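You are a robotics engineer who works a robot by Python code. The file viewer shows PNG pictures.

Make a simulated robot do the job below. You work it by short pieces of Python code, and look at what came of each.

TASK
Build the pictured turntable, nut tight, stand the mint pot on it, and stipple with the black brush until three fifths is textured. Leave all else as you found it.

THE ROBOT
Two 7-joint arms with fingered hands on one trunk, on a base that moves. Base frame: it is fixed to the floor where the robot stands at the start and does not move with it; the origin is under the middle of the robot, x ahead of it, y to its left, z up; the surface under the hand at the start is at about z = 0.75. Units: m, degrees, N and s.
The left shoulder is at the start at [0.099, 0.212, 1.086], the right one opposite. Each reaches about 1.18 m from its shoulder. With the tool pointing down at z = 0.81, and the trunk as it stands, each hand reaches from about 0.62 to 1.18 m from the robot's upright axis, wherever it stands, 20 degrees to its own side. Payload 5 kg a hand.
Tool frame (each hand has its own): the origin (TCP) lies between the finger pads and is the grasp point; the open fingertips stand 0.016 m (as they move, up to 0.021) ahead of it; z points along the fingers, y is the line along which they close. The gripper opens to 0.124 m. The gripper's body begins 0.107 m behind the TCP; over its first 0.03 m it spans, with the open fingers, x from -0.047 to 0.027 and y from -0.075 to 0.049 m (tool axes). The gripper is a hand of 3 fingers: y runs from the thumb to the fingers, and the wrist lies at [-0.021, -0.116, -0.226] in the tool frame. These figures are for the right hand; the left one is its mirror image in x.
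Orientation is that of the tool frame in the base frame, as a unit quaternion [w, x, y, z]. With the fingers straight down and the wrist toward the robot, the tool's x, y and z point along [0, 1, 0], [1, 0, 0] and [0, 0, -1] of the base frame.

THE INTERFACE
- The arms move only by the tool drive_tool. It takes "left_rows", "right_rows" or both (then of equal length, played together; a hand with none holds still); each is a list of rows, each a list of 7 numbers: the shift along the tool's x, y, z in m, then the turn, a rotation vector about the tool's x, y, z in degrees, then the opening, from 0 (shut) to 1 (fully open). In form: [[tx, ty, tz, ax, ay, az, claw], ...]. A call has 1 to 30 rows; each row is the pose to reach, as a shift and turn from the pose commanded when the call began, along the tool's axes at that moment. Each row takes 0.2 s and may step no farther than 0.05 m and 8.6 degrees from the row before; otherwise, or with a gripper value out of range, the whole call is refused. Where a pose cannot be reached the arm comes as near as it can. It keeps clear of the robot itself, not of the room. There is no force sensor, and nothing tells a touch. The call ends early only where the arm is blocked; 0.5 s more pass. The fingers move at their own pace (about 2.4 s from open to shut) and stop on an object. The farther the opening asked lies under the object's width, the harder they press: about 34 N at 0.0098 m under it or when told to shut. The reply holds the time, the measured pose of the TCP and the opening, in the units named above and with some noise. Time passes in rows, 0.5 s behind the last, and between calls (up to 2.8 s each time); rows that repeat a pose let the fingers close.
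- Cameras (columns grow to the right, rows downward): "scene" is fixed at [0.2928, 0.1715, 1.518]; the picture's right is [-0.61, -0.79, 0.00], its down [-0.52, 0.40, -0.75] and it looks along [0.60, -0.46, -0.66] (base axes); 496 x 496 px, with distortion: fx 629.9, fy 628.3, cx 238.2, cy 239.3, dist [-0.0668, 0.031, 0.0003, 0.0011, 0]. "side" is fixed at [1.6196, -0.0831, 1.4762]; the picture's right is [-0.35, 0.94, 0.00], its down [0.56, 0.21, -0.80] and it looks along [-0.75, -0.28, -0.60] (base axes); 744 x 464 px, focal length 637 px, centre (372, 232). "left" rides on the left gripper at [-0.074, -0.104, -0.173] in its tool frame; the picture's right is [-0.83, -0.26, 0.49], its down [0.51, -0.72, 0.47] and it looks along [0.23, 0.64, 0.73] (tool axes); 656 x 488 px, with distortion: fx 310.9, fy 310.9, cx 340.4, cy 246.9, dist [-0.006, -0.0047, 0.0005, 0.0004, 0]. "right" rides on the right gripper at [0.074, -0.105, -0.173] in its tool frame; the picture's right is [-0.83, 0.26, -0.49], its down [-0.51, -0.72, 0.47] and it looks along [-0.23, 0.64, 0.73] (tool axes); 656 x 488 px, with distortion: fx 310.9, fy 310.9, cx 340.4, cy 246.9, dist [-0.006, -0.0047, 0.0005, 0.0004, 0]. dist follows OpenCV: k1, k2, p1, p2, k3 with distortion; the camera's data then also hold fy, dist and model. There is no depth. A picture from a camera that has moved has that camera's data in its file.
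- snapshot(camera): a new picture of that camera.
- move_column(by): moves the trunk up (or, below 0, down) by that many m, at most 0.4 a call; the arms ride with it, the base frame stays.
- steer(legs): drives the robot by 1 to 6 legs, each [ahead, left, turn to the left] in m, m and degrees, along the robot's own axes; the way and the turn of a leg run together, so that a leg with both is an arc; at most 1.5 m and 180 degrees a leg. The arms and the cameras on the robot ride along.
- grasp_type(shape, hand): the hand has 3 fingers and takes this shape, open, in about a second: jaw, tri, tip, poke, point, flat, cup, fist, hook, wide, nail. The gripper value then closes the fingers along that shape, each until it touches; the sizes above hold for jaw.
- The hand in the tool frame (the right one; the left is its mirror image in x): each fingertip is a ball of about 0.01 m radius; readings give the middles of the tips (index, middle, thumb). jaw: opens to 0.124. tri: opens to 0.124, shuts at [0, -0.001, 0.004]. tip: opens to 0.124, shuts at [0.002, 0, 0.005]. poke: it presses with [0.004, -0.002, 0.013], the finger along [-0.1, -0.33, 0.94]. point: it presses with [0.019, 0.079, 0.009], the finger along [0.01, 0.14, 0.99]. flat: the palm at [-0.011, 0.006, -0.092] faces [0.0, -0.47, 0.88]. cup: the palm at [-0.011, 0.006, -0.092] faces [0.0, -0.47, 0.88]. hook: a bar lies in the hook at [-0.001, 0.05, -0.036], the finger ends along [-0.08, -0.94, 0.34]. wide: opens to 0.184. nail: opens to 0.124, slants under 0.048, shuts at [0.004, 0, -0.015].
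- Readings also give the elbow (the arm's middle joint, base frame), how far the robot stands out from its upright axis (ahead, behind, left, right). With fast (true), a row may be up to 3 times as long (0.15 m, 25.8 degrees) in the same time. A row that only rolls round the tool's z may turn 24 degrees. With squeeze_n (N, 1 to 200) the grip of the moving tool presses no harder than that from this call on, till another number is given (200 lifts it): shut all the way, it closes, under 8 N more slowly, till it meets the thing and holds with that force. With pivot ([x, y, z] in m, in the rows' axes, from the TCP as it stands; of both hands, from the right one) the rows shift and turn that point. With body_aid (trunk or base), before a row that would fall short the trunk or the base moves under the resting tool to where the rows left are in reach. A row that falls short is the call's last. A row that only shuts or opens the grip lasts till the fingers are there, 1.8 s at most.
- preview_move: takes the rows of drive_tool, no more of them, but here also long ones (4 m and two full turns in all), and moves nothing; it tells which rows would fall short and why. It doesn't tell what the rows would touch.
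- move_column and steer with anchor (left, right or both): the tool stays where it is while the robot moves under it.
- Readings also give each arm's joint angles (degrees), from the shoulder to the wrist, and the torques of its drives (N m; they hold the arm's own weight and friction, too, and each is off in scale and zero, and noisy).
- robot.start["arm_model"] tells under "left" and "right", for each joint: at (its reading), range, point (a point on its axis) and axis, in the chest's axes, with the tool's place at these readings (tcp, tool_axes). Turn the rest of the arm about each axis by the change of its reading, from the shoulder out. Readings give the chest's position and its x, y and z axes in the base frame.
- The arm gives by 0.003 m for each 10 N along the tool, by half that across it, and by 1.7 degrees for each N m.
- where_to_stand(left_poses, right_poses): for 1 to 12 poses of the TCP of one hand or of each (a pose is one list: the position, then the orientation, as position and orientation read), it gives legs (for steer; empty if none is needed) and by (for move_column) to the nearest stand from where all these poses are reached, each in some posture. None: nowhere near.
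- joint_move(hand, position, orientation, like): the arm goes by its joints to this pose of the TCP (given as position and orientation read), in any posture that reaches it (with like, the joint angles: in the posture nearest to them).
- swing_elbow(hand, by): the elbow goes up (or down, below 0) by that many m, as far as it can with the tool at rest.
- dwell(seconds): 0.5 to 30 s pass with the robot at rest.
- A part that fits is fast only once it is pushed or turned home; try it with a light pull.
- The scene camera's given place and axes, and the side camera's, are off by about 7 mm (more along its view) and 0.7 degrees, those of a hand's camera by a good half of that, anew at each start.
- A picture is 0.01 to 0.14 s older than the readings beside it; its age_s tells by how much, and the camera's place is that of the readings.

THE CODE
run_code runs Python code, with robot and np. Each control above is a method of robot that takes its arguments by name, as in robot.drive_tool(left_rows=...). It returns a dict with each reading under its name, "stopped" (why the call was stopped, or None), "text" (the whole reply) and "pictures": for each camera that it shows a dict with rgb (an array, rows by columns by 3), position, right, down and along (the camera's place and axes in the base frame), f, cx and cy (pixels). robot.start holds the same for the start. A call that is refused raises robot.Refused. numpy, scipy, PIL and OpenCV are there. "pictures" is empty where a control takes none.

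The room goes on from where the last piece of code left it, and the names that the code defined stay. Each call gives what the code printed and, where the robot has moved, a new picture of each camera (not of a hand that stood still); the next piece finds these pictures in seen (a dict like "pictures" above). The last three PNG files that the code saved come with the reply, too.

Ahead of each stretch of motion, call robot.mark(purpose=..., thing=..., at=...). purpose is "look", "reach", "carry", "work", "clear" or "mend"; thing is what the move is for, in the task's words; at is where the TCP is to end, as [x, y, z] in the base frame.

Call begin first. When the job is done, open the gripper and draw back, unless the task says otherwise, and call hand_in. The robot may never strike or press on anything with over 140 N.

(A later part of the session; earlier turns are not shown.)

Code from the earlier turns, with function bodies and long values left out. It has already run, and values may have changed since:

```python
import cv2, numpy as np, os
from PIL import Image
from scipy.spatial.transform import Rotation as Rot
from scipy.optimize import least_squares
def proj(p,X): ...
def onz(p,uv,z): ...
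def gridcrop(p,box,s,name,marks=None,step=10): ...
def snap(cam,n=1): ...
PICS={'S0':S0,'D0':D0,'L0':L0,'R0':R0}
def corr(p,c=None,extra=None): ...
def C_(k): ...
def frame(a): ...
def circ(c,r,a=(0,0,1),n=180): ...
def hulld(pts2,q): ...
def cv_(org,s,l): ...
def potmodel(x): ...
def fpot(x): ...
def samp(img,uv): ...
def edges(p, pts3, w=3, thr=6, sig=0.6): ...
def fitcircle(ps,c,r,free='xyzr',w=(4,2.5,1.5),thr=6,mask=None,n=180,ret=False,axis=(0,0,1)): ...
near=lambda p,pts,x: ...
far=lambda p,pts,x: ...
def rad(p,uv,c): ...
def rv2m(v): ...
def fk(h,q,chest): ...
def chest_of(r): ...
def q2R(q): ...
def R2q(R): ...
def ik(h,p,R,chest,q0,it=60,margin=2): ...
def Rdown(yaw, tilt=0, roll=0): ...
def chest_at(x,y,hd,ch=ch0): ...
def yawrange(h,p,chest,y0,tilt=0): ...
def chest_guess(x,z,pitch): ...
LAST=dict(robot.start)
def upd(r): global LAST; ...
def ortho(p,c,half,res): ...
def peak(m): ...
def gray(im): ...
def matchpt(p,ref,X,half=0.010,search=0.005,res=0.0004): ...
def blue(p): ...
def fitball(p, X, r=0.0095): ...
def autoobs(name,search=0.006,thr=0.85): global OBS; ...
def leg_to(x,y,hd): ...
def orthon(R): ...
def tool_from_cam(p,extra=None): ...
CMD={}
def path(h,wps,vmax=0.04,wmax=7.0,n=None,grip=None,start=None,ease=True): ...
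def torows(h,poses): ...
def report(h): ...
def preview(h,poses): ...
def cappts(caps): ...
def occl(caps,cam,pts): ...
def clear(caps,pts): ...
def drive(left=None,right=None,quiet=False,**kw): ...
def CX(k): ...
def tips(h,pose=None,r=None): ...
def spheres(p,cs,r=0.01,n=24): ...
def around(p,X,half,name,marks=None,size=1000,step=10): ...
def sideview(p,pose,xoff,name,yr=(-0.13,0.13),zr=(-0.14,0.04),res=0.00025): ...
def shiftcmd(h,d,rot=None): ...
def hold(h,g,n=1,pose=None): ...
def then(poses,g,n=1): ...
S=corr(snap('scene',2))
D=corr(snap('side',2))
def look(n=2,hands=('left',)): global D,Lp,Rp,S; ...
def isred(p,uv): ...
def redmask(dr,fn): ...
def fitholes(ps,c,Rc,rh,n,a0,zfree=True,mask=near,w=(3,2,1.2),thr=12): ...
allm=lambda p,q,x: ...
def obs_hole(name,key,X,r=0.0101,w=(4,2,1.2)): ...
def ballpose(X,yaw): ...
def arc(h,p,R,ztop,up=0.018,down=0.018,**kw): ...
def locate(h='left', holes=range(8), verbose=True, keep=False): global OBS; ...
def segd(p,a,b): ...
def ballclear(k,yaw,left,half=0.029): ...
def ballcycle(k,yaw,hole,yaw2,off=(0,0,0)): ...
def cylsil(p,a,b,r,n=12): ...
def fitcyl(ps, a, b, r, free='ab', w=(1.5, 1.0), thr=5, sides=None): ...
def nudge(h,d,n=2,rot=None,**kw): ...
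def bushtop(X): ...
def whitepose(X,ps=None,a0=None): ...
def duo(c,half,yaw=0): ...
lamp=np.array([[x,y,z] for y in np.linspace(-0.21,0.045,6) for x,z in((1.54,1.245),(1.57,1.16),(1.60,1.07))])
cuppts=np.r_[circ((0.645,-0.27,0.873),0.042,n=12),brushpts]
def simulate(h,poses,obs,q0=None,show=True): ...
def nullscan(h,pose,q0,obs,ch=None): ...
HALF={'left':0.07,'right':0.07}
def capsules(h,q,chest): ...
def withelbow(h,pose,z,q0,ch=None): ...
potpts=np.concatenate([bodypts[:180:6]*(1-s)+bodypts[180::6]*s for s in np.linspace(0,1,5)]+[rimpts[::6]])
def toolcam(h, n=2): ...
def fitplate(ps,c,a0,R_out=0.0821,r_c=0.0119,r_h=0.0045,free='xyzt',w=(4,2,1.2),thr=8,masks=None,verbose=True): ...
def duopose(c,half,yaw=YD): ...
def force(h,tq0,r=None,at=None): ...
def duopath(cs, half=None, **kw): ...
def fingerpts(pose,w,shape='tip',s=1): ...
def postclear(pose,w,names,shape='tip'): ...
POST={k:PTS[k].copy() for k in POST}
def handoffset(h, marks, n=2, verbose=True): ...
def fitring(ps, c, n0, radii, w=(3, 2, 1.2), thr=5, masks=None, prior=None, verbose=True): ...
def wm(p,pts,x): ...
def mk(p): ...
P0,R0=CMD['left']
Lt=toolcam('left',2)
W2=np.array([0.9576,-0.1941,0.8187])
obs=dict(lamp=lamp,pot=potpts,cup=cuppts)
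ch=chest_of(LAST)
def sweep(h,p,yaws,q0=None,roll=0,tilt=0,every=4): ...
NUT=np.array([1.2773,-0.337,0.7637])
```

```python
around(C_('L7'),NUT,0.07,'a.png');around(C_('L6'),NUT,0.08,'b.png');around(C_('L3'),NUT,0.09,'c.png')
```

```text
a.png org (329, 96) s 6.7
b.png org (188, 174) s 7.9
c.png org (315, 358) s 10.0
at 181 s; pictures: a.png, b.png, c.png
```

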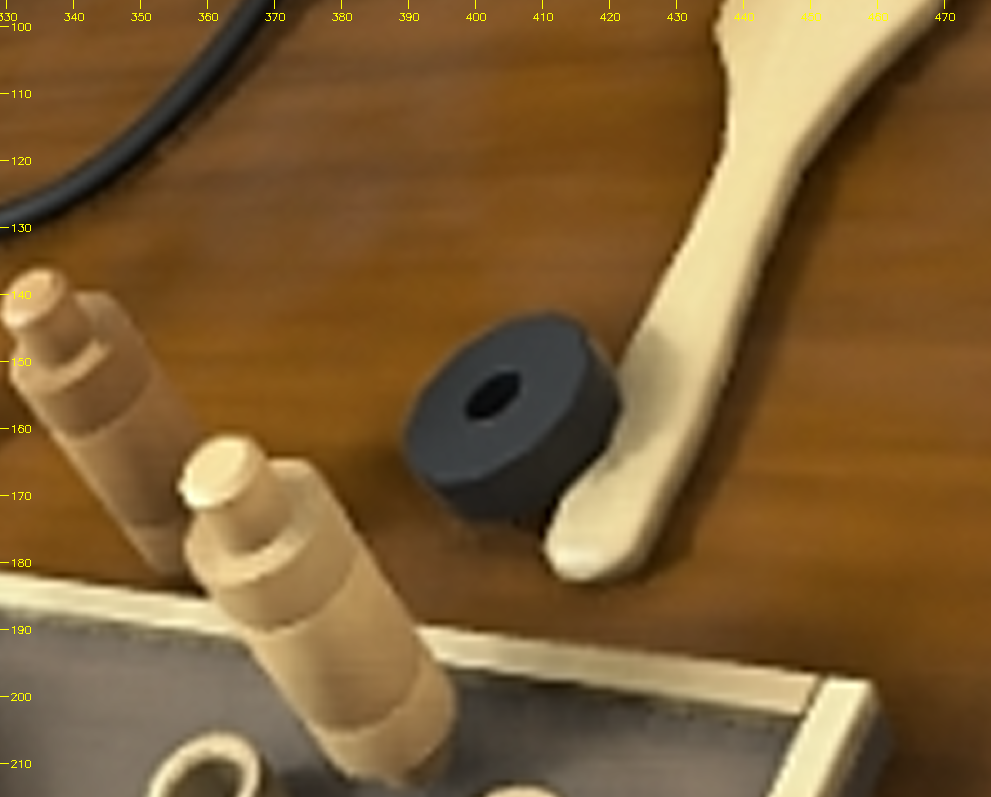

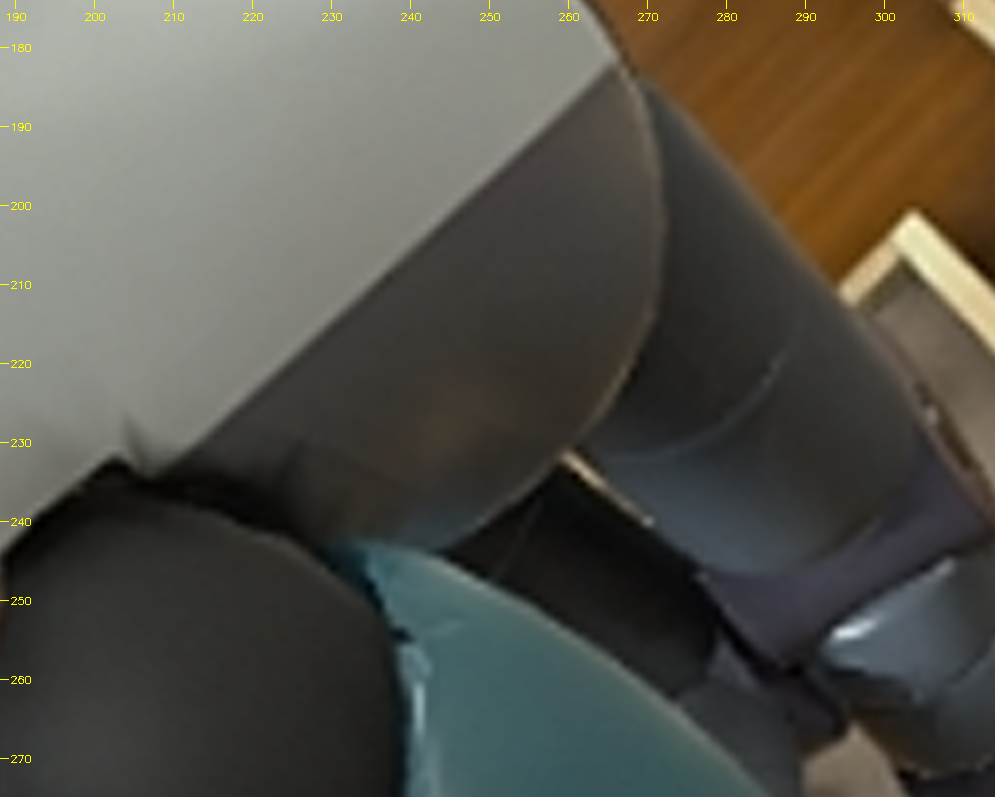

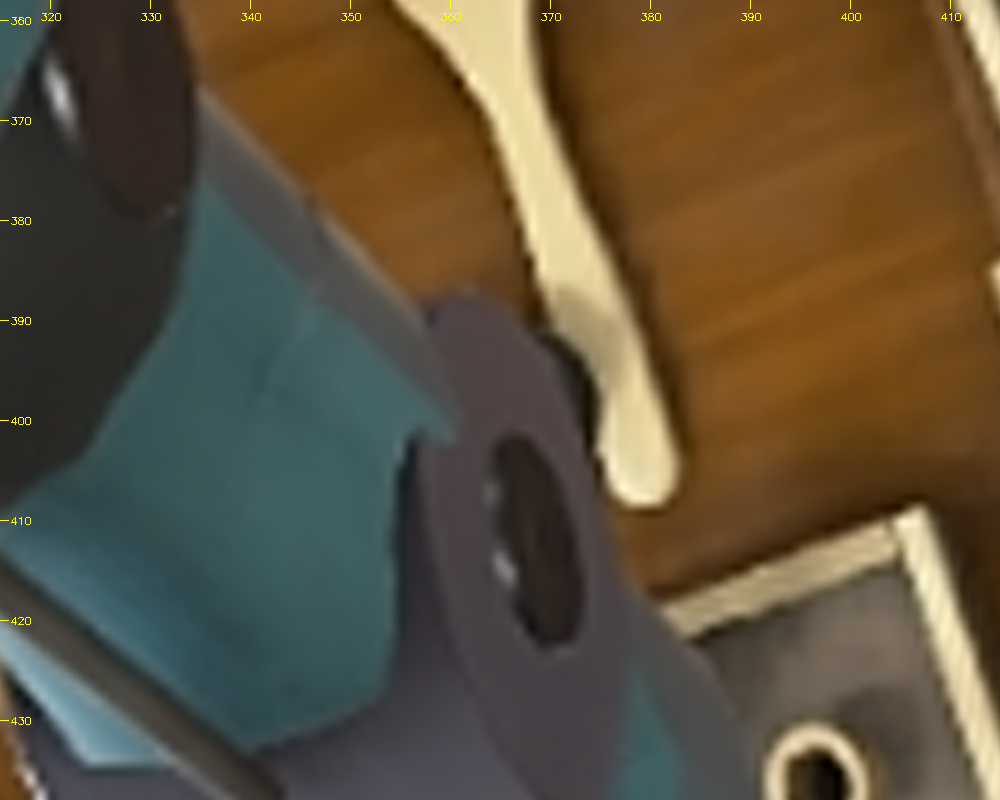

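```python
def topview(p,c,half,z,name,res=0.0002,marks=None):
    n=int(2*half/res);xs=c[0]-half+res*np.arange(n);ys=c[1]+half-res*np.arange(n)
    X,Y=np.meshgrid(xs,ys);uv=proj(p,np.c_[X.ravel(),Y.ravel(),np.full(X.size,z)]).astype(np.float32).reshape(n,n,2)
    im=cv2.remap(np.ascontiguousarray(p['rgb']),uv[...,0],uv[...,1],cv2.INTER_CUBIC)
    st=0.01 if half<0.11 else 0.05
    for x in np.arange(np.ceil(xs[0]/st)*st,xs[-1],st): i=int((x-xs[0])/res);cv2.line(im,(i,0),(i,8),(255,255,0));cv2.putText(im,'%.2f'%x,(i-14,20),0,0.35,(255,255,0))
    for y in np.arange(np.ceil(ys[-1]/st)*st,ys[0],st): i=int((ys[0]-y)/res);cv2.line(im,(0,i),(8,i),(255,255,0));cv2.putText(im,'%.2f'%y,(10,i+4),0,0.35,(255,255,0))
    if marks is not None:
        for m in marks:
            r=int(m[2]/res) if len(m)>2 else 1
            cv2.circle(im,(int((m[0]-xs[0])/res),int((ys[0]-m[1])/res)),r,(0,255,0),1)
    Image.fromarray(im).save(name);return im
topview(C_('L7'),NUT,0.08,0.757,'a.png',marks=[(*POST[k][:2],0.0092) for k in POST]+[(*NUT[:2],0.015)])
Pa=CMD['left'][0]+np.array([0.0005,-0.002,0.0015]);Ra=CMD['left'][1]
NAIL=[([(-0.0051,0.02,-0.0158),(-0.004,0.039,-0.018),(-0.004,0.047,-0.045),(-0.008,0.045,-0.09)],0.0105),
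      ([(-0.0025,-0.0239,-0.0178),(-0.002,-0.045,-0.02),(0,-0.05,-0.06),(0,-0.035,-0.11)],0.0125),
      ([(0.016,0.045,-0.09),(0.016,0.042,-0.045),(0.015,0.008,-0.04),(0.0136,-0.0031,-0.0689)],0.0105)]
def showhand(p,pose,model,name,half=0.075):
    uv=proj(p,pose[0]+(0,0,0.03))[0];d=np.dot(pose[0]-p['position'],p['along']);hw=p['f']*half/d
    b=(int(uv[0]-hw),int(uv[1]-hw),int(uv[0]+hw),int(uv[1]+hw*0.7));s=round(1000/(2*hw),1)
    im=gridcrop(p,b,s,name)
    for pts,r in model:
        X=pose[0]+np.array(pts)@pose[1].T
        for x,u in zip(X,proj(p,X)):
            cv2.circle(im,tuple(((u-b[:2])*s).astype(int).tolist()),int(r*p['f']/np.dot(x-p['position'],p['along'])*s),(0,255,0),1)
    Image.fromarray(im).save(name);print(b,s)
showhand(S,(Pa,Ra),NAIL,'b.png');showhand(D,(Pa,Ra),NAIL,'c.png')
```

```text
(118, 197, 209, 274) 11.0
(414, 261, 518, 349) 9.6
at 181 s; pictures: a.png, b.png, c.png
```

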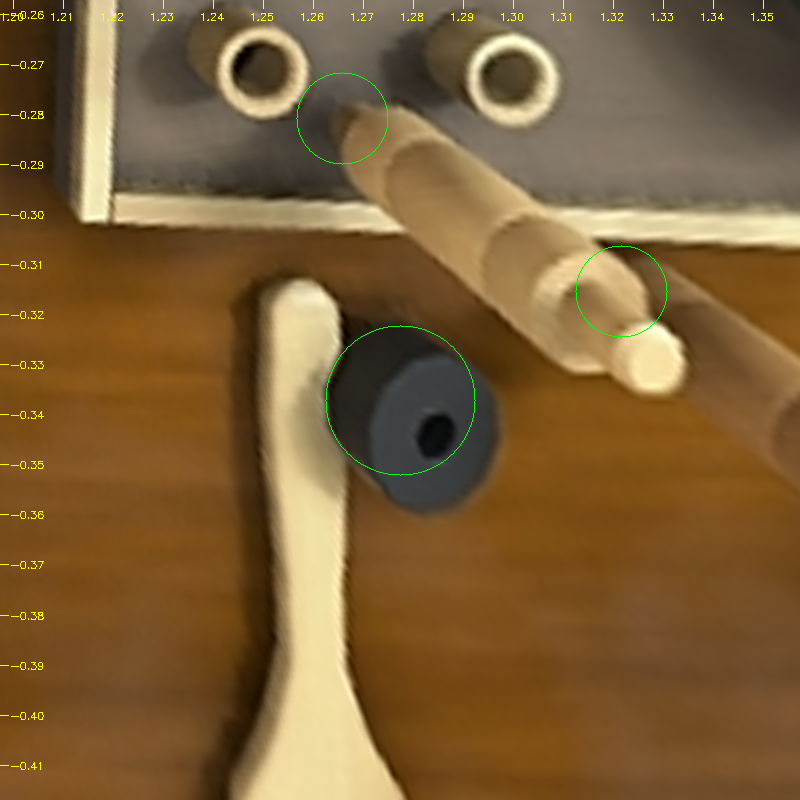

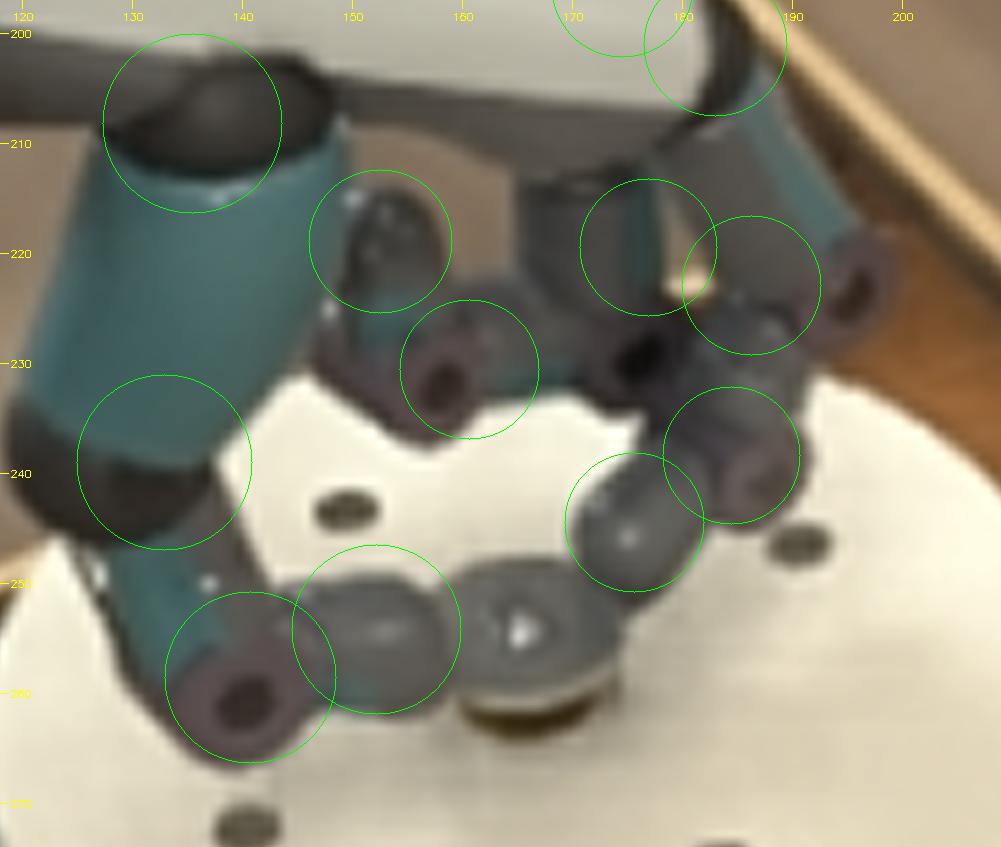

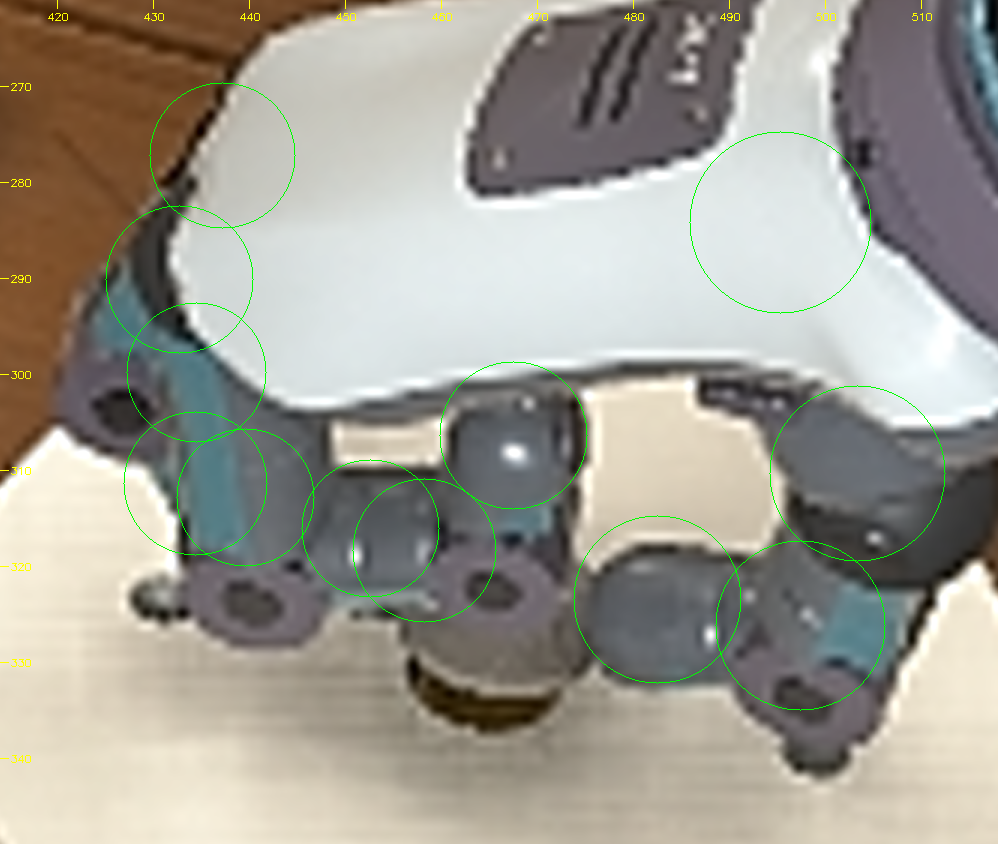

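```python
J={'thIP':((140.2,261),(497.5,333.5)),'ixPIP':((195.5,223.5),(426.5,303.5)),'mdPIP':((176.5,229.5),(440.5,323.7)),'mdDIP':((158.3,232),(465.3,322.5))}
for k,(a,b) in J.items():
    f=lambda x:np.r_[proj(S,Pa+Ra@(x[:3]-[x[3],0,0]))[0]-a,proj(D,Pa+Ra@(x[:3]+[x[3],0,0]))[0]-b]
    s=least_squares(f,[0,0,-0.03,0.01]);print(k,s.x.round(4),s.fun.round(2))
    f=lambda x:np.r_[proj(S,Pa+Ra@(x[:3]-[0.01,0,0]))[0]-a,proj(D,Pa+Ra@(x[:3]+[0.01,0,0]))[0]-b]
    s=least_squares(f,[0,0,-0.03]);print('   ',s.x.round(4),s.fun.round(2))
for k,a,b in [('thMCP',(128.5,237.5),(506,313))]:
    f=lambda x:np.r_[proj(S,Pa+Ra@x)[0]-a,proj(D,Pa+Ra@x)[0]-b]
    s=least_squares(f,[0,0,-0.03]);print(k,s.x.round(4),s.fun.round(2))
```

```text
thIP [ 0.0026 -0.0473 -0.0169  0.0055] [ 0. -0.  0.  0.]
    [ 0.0017 -0.0484 -0.0212] [ 0.71 -0.4   0.59  0.37]
ixPIP [-0.0057  0.0559 -0.046   0.012 ] [ 0. -0. -0. -0.]
    [-0.0054  0.0567 -0.0441] [-0.3   0.21 -0.25 -0.19]
mdPIP [ 0.0152  0.0297 -0.0381  0.0141] [-0. -0.  0.  0.]
    [ 0.016   0.0311 -0.0342] [-0.62  0.41 -0.5  -0.36]
mdDIP [ 0.0138 -0.004  -0.0501  0.013 ] [-0. -0.  0.  0.]
    [ 0.0144 -0.0031 -0.0473] [-0.48  0.3  -0.39 -0.26]
thMCP [ 0.0054 -0.0544 -0.0625] [ 0.01 -0.01  0.01  0.01]
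at 181 s; pictures: none, as the robot has not moved
```

```python
def nailpts(gap,s=1):
    e=(gap-0.0227)/2
    ch_=[[(-0.0025,-0.0239-e,-0.0172,0.011),(0.002,-0.048-e,-0.021,0.012),(0.005,-0.055-0.8*e,-0.06,0.017),(0.005,-0.035,-0.11,0.018)],
         [(-0.0045,0.020+e,-0.0153,0.0097),(-0.005,0.040+e,-0.021,0.010),(-0.0055,0.056+0.6*e,-0.045,0.011),(-0.008,0.045,-0.09,0.012)],
         [(0.016,0.045,-0.09,0.012),(0.015,0.034,-0.036,0.012),(0.014,0.0,-0.042,0.012),(0.013,-0.003,-0.062,0.010)]]
    o=[]
    for c in ch_:
        c=np.array(c)
        for a,b in zip(c[:-1],c[1:]):
            for t in np.linspace(0,1,6): o.append(a*(1-t)+b*t)
    o=np.array(o);o[:,0]*=s;return o
nax=np.array([np.sin(np.radians(10)),0,np.cos(np.radians(10))])
gx,gy=np.meshgrid(np.arange(1.2,1.36,0.002),np.arange(-0.42,-0.25,0.002));gz=np.full(gx.shape,0.750)
gz[(gx>1.251)&(gx<1.266)&(gy<-0.314)]=0.7565
gz[(gx>1.213)&(gy>-0.302-(gx-1.213)*0.035)]=0.760
for cx,cy in[(1.246,-0.268),(1.296,-0.269)]: gz[np.hypot(gx-cx,gy-cy)<0.01]=0.77
G=np.c_[gx.ravel(),gy.ravel(),gz.ravel()]
def lift(X,r):
    d2=(X[:,None,0]-G[None,:,0])**2+(X[:,None,1]-G[None,:,1])**2
    need=np.where(d2<r[:,None]**2,G[None,:,2]+np.sqrt(np.clip(r[:,None]**2-d2,0,None))-X[:,None,2],-1);return need.max()
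def pclear(X,r,names=POST):
    m={}
    for k in names:
        t=POST[k];dz=np.clip(X[:,2]-(t[2]-0.009),0,None);dr=np.hypot(*(X[:,:2]-t[:2]).T)
        a=np.hypot(np.clip(dr-0.0092,0,None),dz);b=np.hypot(np.clip(dr-0.005,0,None),np.clip(X[:,2]-t[2],0,None))
        m[k]=float((np.minimum(a,b)-r).min())
    return m
res=[]
for h,s in(('left',1),('right',-1)):
  o=nailpts(0.040,s);o2=nailpts(0.030,s)
  for yaw in list(range(-130,11,10)):
    for tilt in(-10,-5,0,5,10):
      for roll in(-20,-10,0,10,20):
        R=Rdown(yaw,tilt,roll);mid=np.array([-0.0035*s,-0.001,-0.0162]);P=NUT-R@mid
        up=max(lift(P+a[:,:3]@R.T,a[:,3]) for a in(o[o[:,2]>-0.03],o2[o2[:,2]>-0.03]));P=P+(0,0,up)
        hb=(P+o2[[0,18],:3]@R.T-NUT)@nax
        c=min(min(pclear(P-R[:,2]*k+o[:,:3]@R.T,o[:,3]).values()) for k in(0,0.01,0.02,0.03,0.045))
        res.append((h,yaw,tilt,roll,round(c*1000,1),(hb*1000).round(1)))
for h in('left','right'):
    L=[r for r in res if r[0]==h and r[4]>5];L.sort(key=lambda r:max(r[5]))
    for r in L[:16]: print(r)
```

```text
('left', -40, -5, 10, 10.1, array([0.3, 0.3]))
('left', -40, -5, 20, 12.3, array([0.3, 0.1]))
('left', -30, -5, 20, 9.9, array([-0.2,  0.5]))
('left', -30, -5, 10, 5.5, array([-0.2,  0.7]))
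('left', -30, -10, 10, 5.7, array([4. , 0.5]))
('left', -30, -10, 20, 10.1, array([4.2, 0.5]))
('left', -40, -10, 10, 10.2, array([ 4.4, -0. ]))
('left', -40, -10, 20, 12.1, array([4.6, 0. ]))
('left', -30, 0, 20, 9.8, array([-0.2,  4.9]))
('left', -40, 0, 20, 12.4, array([0.7, 5. ]))
('left', -30, 0, 10, 5.4, array([-0.2,  5.1]))
('left', -40, 0, 10, 10.0, array([1.3, 5.7]))
('left', -40, 0, 0, 5.9, array([1.8, 6.5]))
('left', -110, -5, -10, 6.2, array([10.3,  1. ]))
('left', -110, -5, 0, 10.0, array([10.6,  1. ]))
('left', -30, 5, 20, 9.6, array([ 1. , 10.6]))
('right', -40, -5, -10, 12.0, array([0.1, 0.5]))
('right', -50, -5, 0, 10.6, array([0.6, 0.3]))
('right', -30, -5, -20, 7.0, array([-0.3,  0.7]))
('right', -40, -5, 0, 18.2, array([0.1, 0.8]))
('right', -30, -5, -10, 14.6, array([-0.3,  0.9]))
('right', -50, -5, 10, 11.2, array([0.9, 1. ]))
('right', -40, -5, 10, 18.6, array([0.1, 1.2]))
('right', -30, -5, 0, 21.1, array([-0.3,  1.2]))
('right', -20, -5, -10, 8.9, array([-0.6,  1.2]))
('right', -20, -5, 0, 15.5, array([-0.7,  1.5]))
('right', -40, -5, 20, 18.8, array([0. , 1.6]))
('right', -30, -5, 10, 21.0, array([-0.4,  1.6]))
('right', -10, -5, 0, 8.7, array([-0.8,  1.7]))
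('right', -20, -5, 10, 15.6, array([-0.7,  1.9]))
('right', -50, -5, 20, 11.6, array([1.4, 2. ]))
('right', -30, -5, 20, 20.9, array([-0.4,  2. ]))
at 181 s; pictures: none, as the robot has not moved
```

```python
Rn=Rdown(-41,-5,9);o=nailpts(0.040);o2=nailpts(0.030)
mid_t=np.array([-0.0035,-0.001,-0.0162]);Pn=NUT-Rn@mid_t
up=max(lift(Pn+a[:,:3]@Rn.T,a[:,3]) for a in(o[o[:,2]>-0.03],o2[o2[:,2]>-0.03]));Pn=Pn+(0,0,up);print(Pn,up)
for k in(0,0.01,0.02,0.03,0.045,0.06): print(k,{a:round(b*1000,1) for a,b in pclear(Pn-Rn[:,2]*k+o[:,:3]@Rn.T,o[:,3]).items()},{a:round(b*1000,1) for a,b in pclear(Pn+(0,0,k)+o[:,:3]@Rn.T,o[:,3]).items()})
P0,R0=CMD['left']
seat=path('left',[(P0+(0,0,-0.008),R0)],n=3)
st=(P0+(0,0,-0.008),R0)
hov=Pn+(0,0,0.075)
go=path('left',[(st[0]+(0,0,0.03),R0),((1.04,-0.235,0.865),Rdown(-78,-1,-4)),((1.21,-0.315,0.865),Rdown(-48,-4,6)),(hov,Rn)],start=st,grip=0.33)
simulate('left',seat+go+path('left',[(Pn,Rn)],start=(hov,Rn)),obs);print(len(go),min(min(pclear(p+o[:,:3]@R.T,o[:,3]).values()) for p,R,_ in go))
```

```text
[ 1.281  -0.3322  0.7485] 0.00030813047189370835
0 {'P1': 54.0, 'P2': 9.4, 'P3': 10.2, 'P4': 61.7} {'P1': 54.0, 'P2': 9.4, 'P3': 10.2, 'P4': 61.7}
0.01 {'P1': 56.6, 'P2': 10.9, 'P3': 11.8, 'P4': 63.0} {'P1': 54.8, 'P2': 9.7, 'P3': 10.2, 'P4': 62.2}
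0.02 {'P1': 59.2, 'P2': 12.6, 'P3': 14.7, 'P4': 64.3} {'P1': 55.8, 'P2': 10.1, 'P3': 11.6, 'P4': 62.8}
0.03 {'P1': 62.0, 'P2': 14.5, 'P3': 20.4, 'P4': 66.1} {'P1': 56.8, 'P2': 10.4, 'P3': 15.9, 'P4': 63.9}
0.045 {'P1': 65.9, 'P2': 18.8, 'P3': 29.2, 'P4': 71.1} {'P1': 58.2, 'P2': 13.0, 'P3': 23.5, 'P4': 68.0}
0.06 {'P1': 71.5, 'P2': 27.0, 'P3': 40.7, 'P4': 78.3} {'P1': 61.7, 'P2': 19.5, 'P3': 34.2, 'P4': 74.2}
left q [ 62.  34. -47.  87.  16. -98.  78.] err 0.0001 elbow [1.43 0.1  0.98] xmax 1.45 {'lamp': 0.079, 'pot': 0.116, 'cup': 0.206}
13 0.029118463248806313
at 181 s; pictures: none, as the robot has not moved
```

```python
robot.mark(purpose="carry",thing="washer",at=list(map(float,st[0])))
drive(left=then(seat,0.33,1))
robot.mark(purpose="reach",thing="black nut",at=list(map(float,Pn)))
drive(left=go)
look(3,('left',));Lt=toolcam('left',2);PICS['L8']=snap('left',2)
print(LAST['left_fingertips'])
around(D,(0.9576,-0.1941,0.81),0.04,'a.png')
def nutmk(p,c=NUT,ax=nax): return np.vstack([proj(p,circ(c,0.0149,ax,n=30)),proj(p,circ(c,0.004,ax,n=10))]+[proj(p,circ(POST[k],0.0045,(0,0,1),n=10)) for k in POST])
around(Lt,NUT+(0,0,0.03),0.09,'b.png',nutmk(Lt));around(S,NUT+(0,0,0.03),0.09,'c.png',nutmk(S))
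```

```text
left: cmd [ 0.959  -0.193   0.8015] meas-cmd mm [ 0.7 -2.6  1.1] rot [0.1 0.2 0.3] w 0.0402 elbow [1.39 0.12 0.93]
left: cmd [ 1.281  -0.3322  0.8235] meas-cmd mm [ 0.6 -3.8  1.7] rot [-0.1 -0.  -0. ] w 0.0402 elbow [1.44 0.08 1.  ]
[[-0.0036, 0.0298, -0.0138], [0.013, -0.0039, -0.057], [-0.0026, -0.031, -0.0162]]
a.png org (438, 306) s 18.1
b.png org (242, 221) s 4.1
c.png org (98, 115) s 11.5
at 186 s; pictures: scene, left, side, a.png, b.png, c.png
```

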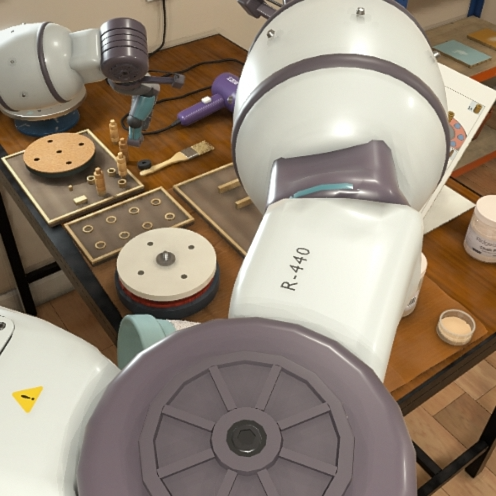

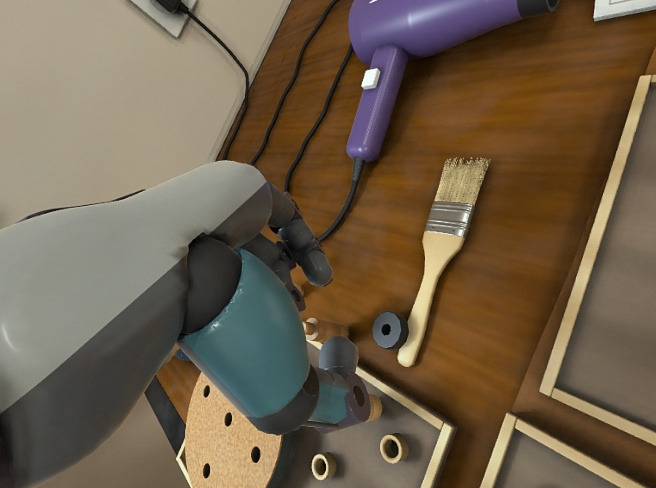

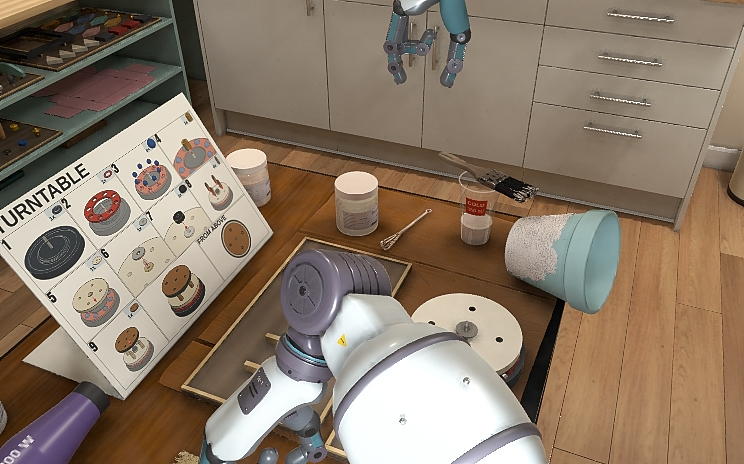

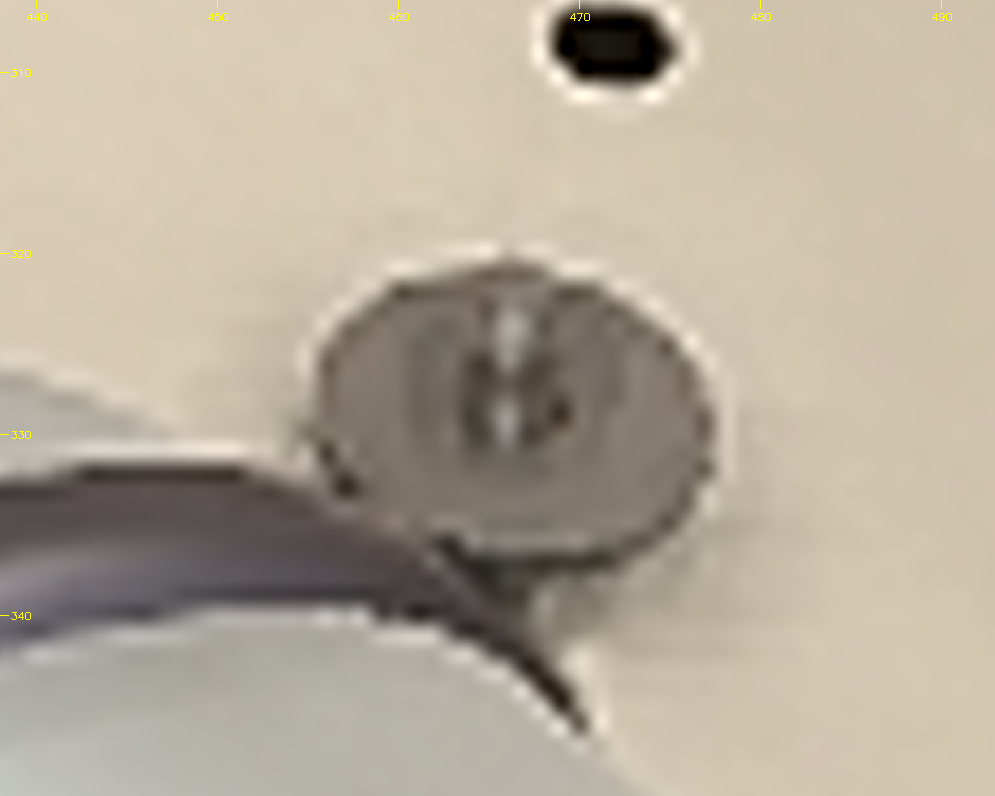

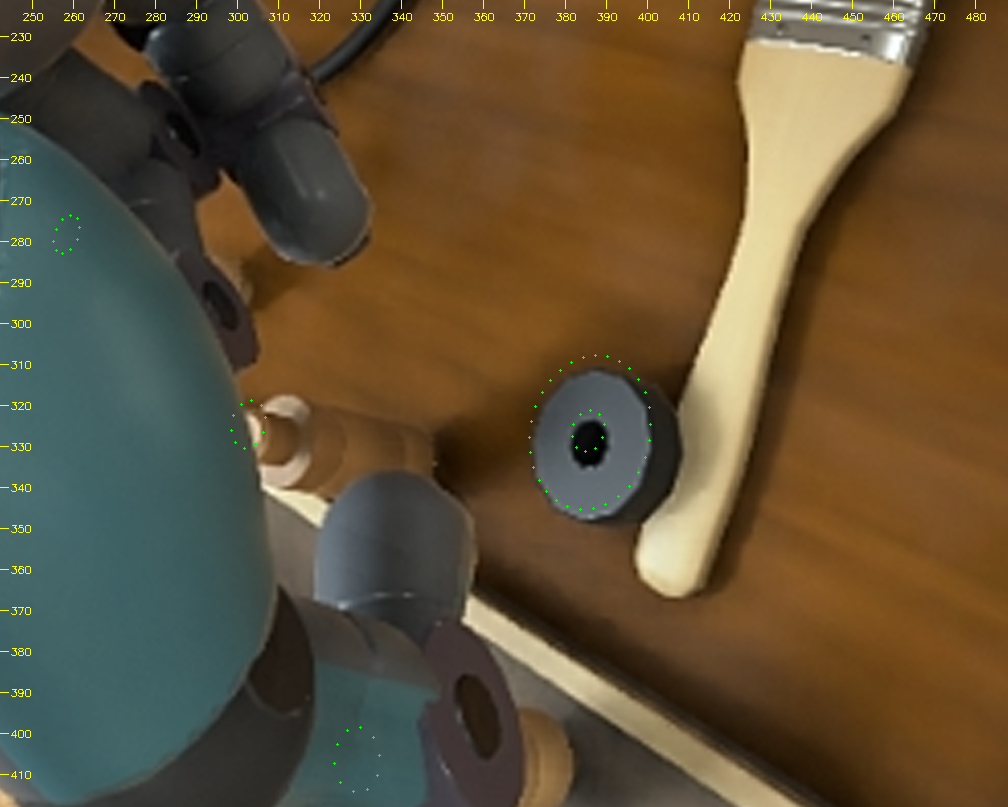

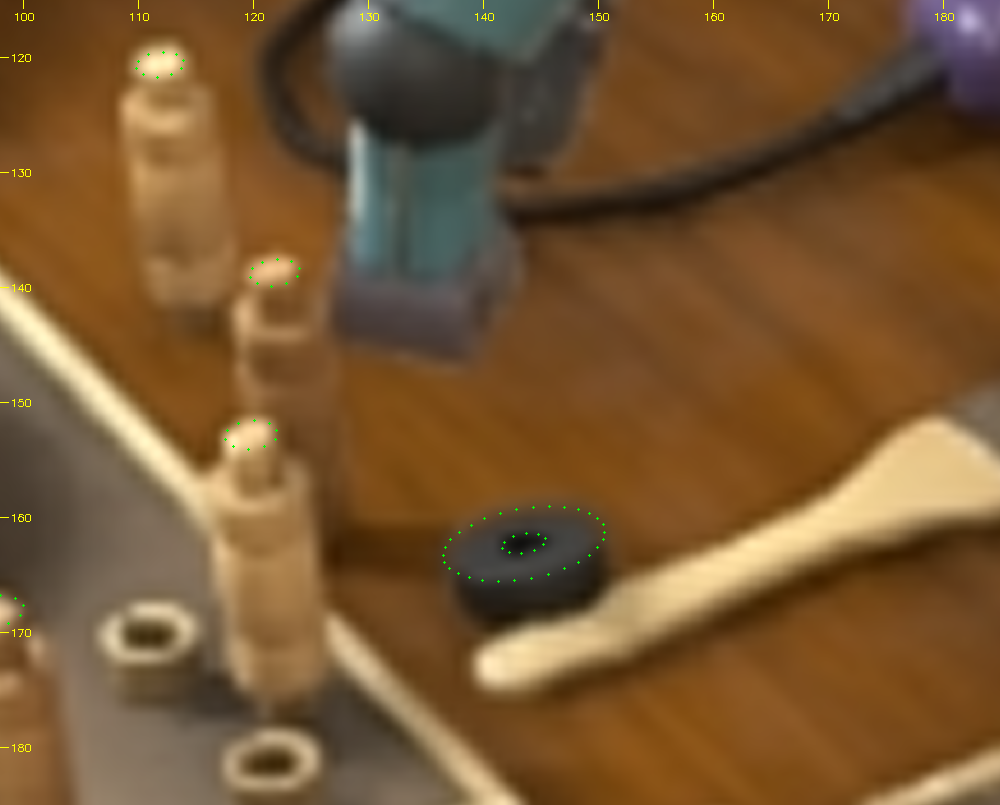

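```python
c0=onz(Lt,np.array([385.8,329.3]),0.7625);print(c0)
x,info=fitcircle([Lt],c0,0.0146,'xyr',w=(2,1.5,1.2),axis=nax);print(x,info)
x2,info=fitcircle([Lt],c0,0.0146,'xyrab',w=(2,1.5,1.2),axis=nax);print(x2,np.degrees(x2[4:]),info)
L8=corr(PICS['L8'])
x3,info=fitcircle([L8,C_('L7'),S],NUT,0.0146,'xyzrab',w=(2,1.5,1.2),axis=nax);print(x3,np.degrees(x3[4:]),info)
print(onz(Lt,np.array([302.5,326]),0.8077-0.0012),POST['P3'])
```

```text
[ 1.2766 -0.3347  0.7625]
[ 1.2766 -0.3348  0.7625  0.0142] (180, 0.19)
[ 1.2766 -0.3348  0.7625  0.014  -0.0296 -0.0375] [-1.6954 -2.1461] (180, 0.14)
[ 1.2764 -0.3371  0.7641  0.0141 -0.0183 -0.022 ] [-1.0506 -1.2631] (440, 0.18)
[ 1.3221 -0.3139  0.8065] [ 1.3216 -0.3153  0.8077]
at 186 s; pictures: none, as the robot has not moved
```

```python
NUT=x3[:3].copy();nax=Rot.from_rotvec([x3[4],x3[5],0]).apply(nax);print(nax)
Pn=np.array([1.2766,-0.3348,0.7630])-Rn@mid_t;print(Pn)
drive(left=path('left',[(Pn+(0,0,0.014),Rn)],vmax=0.02))
look(2,('left',));Lt=toolcam('left',2)
x,info=fitcircle([Lt],np.array([1.2766,-0.3348,0.7628]),0.0141,'xy',w=(3,2,1.2),axis=nax);print(x,info)
around(Lt,NUT,0.06,'b.png',nutmk(Lt,x[:3],nax));around(S,NUT+(0,0,0.03),0.07,'c.png',nutmk(S))
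```

```text
[0.1519 0.0181 0.9882]
[ 1.2803 -0.33    0.7475]
left: cmd [ 1.2803 -0.33    0.7615] meas-cmd mm [-0.8 -3.2  0.7] rot [ 0.  -0.1 -0. ] w 0.0402 elbow [1.44 0.1  0.98]
[ 1.2791 -0.3347  0.7628  0.0141] (178, 0.19)
b.png org (248, 236) s 5.5
c.png org (108, 123) s 14.8
at 188 s; pictures: scene, left, side, b.png, c.png
```

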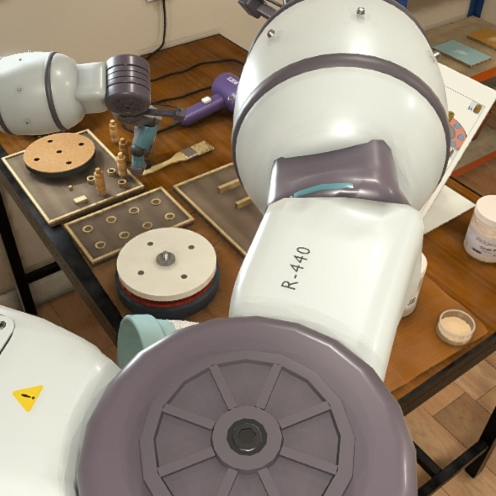

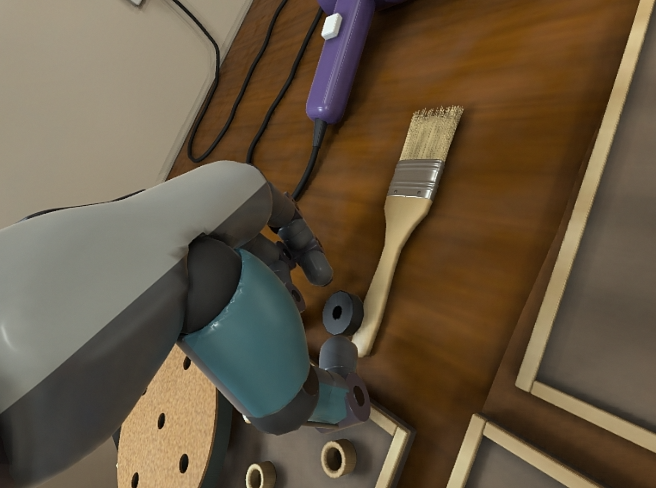

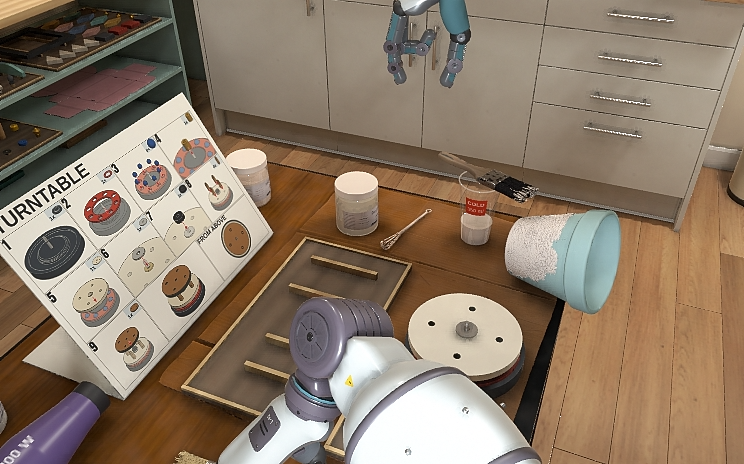

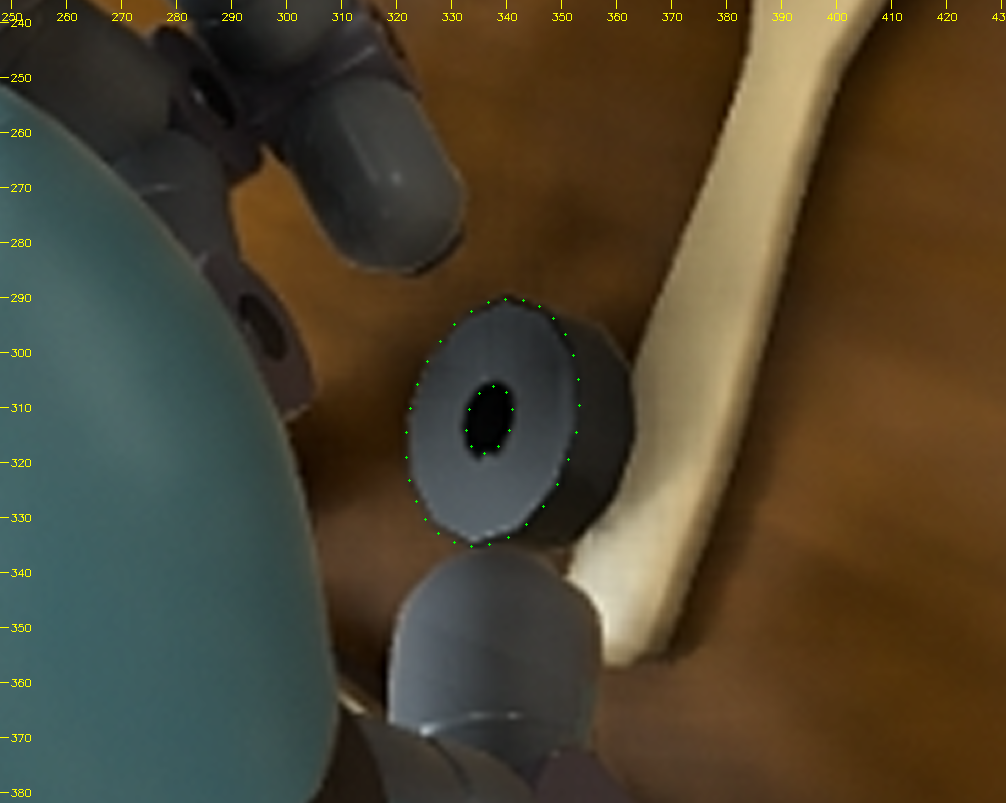

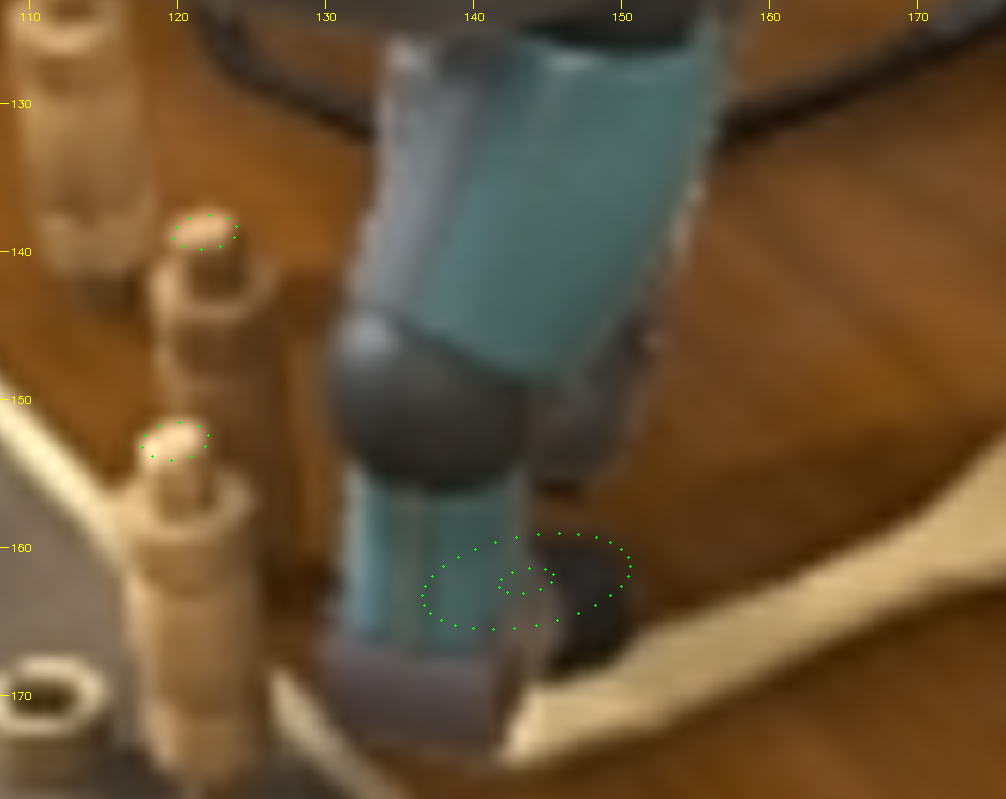

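```python
Pn=np.array([1.2780,-0.3344,0.7626])-Rn@mid_t
tq0=np.array(LAST['left_joint torques'])
drive(left=then(path('left',[(Pn,Rn)],n=4),0.0,1),squeeze_n=5)
print(LAST['left_fingertips'],force('left',tq0))
look(1,('left',));Lt=toolcam('left',2)
around(Lt,NUT,0.05,'b.png',nutmk(Lt,x[:3],nax))
```

```text
left: cmd [ 1.2817 -0.3296  0.7471] meas-cmd mm [-0.4 -3.   2.2] rot [-0.   0.1 -0.3] w 0.0252 elbow [1.43 0.1  0.98]
[[-0.0053, 0.0203, -0.0138], [0.0129, -0.0048, -0.0619], [-0.0034, -0.025, -0.0167]] [ 0.214  -0.4144 -3.3673]
b.png org (246, 241) s 6.2
at 190 s; pictures: scene, left, side, b.png
```

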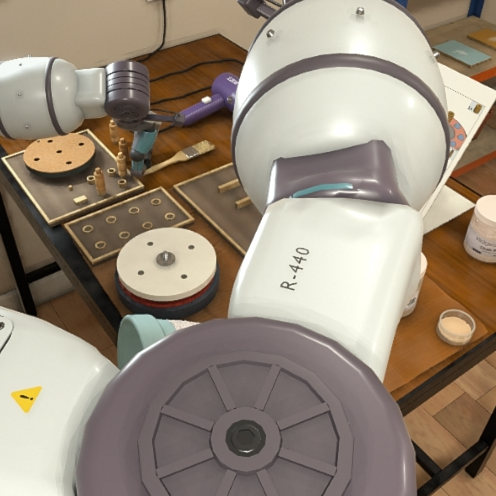

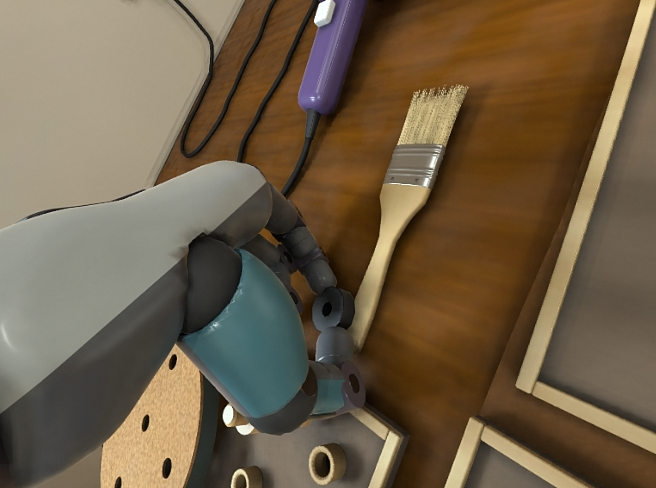

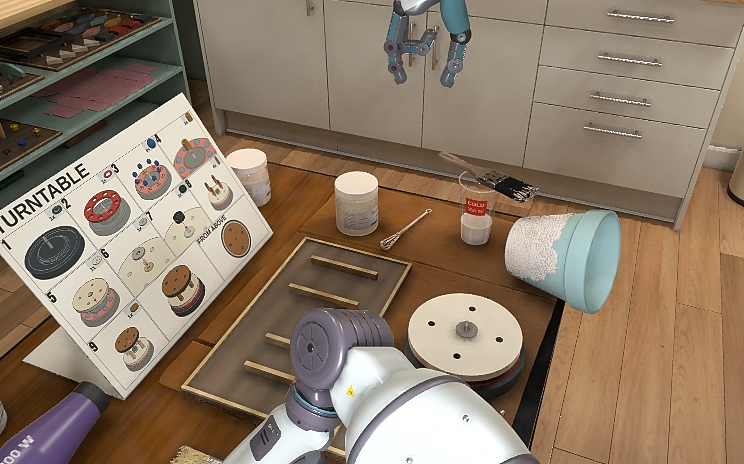

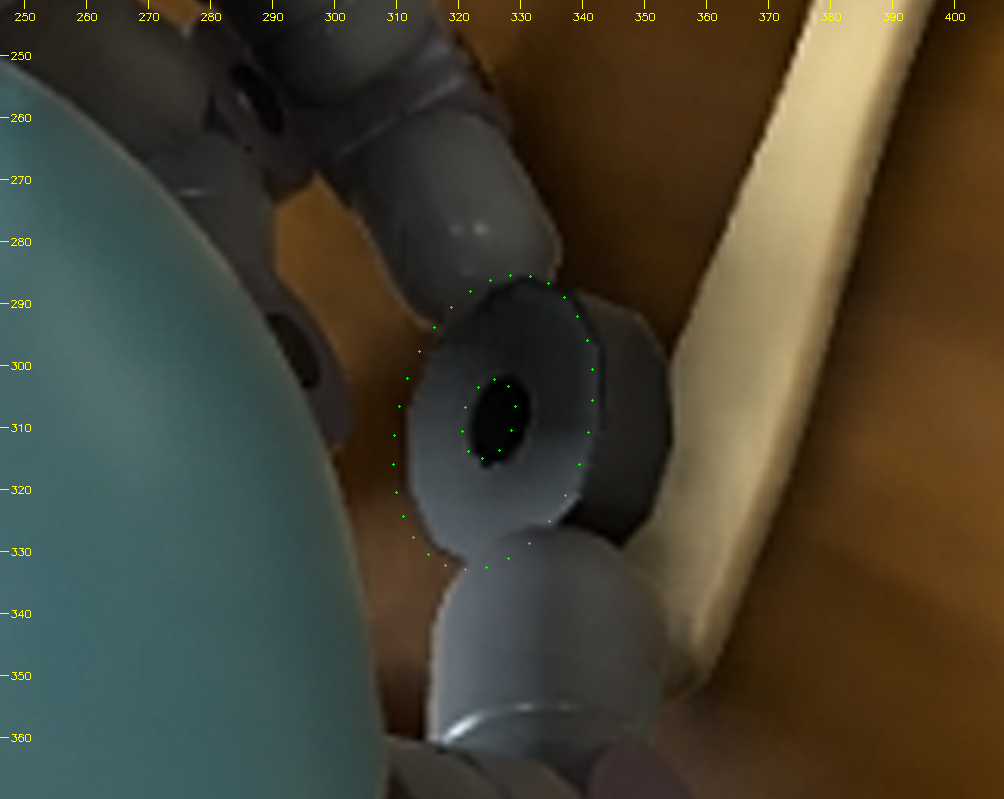

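```python
robot.mark(purpose="carry",thing="black nut",at=[0.96,-0.194,0.83])
P0,R0=CMD['left']
zs=[0.004,0.010,0.018,0.026,0.038,0.054,0.07,0.082]
drive(left=[(P0+(0,0,z),R0,0.0) for z in zs])
print(LAST['left_fingertips'])
look(2,('left',));Lt=toolcam('left',3)
P0,R0=CMD['left'];g=P0+R0@mid_t
around(Lt,g,0.045,'b.png',nutmk(Lt,g,nax));around(S,g,0.05,'c.png',nutmk(S,g,nax))
```

```text
left: cmd [ 1.2817 -0.3296  0.8291] meas-cmd mm [ 0.4 -3.7  0.7] rot [-0.1 -0.1 -0.1] w 0.0245 elbow [1.44 0.08 1.  ]
[[-0.0048, 0.0217, -0.0147], [0.0132, -0.004, -0.068], [-0.0033, -0.024, -0.0174]]
b.png org (253, 251) s 6.9
c.png org (113, 109) s 20.1
at 192 s; pictures: scene, left, side, b.png, c.png
```

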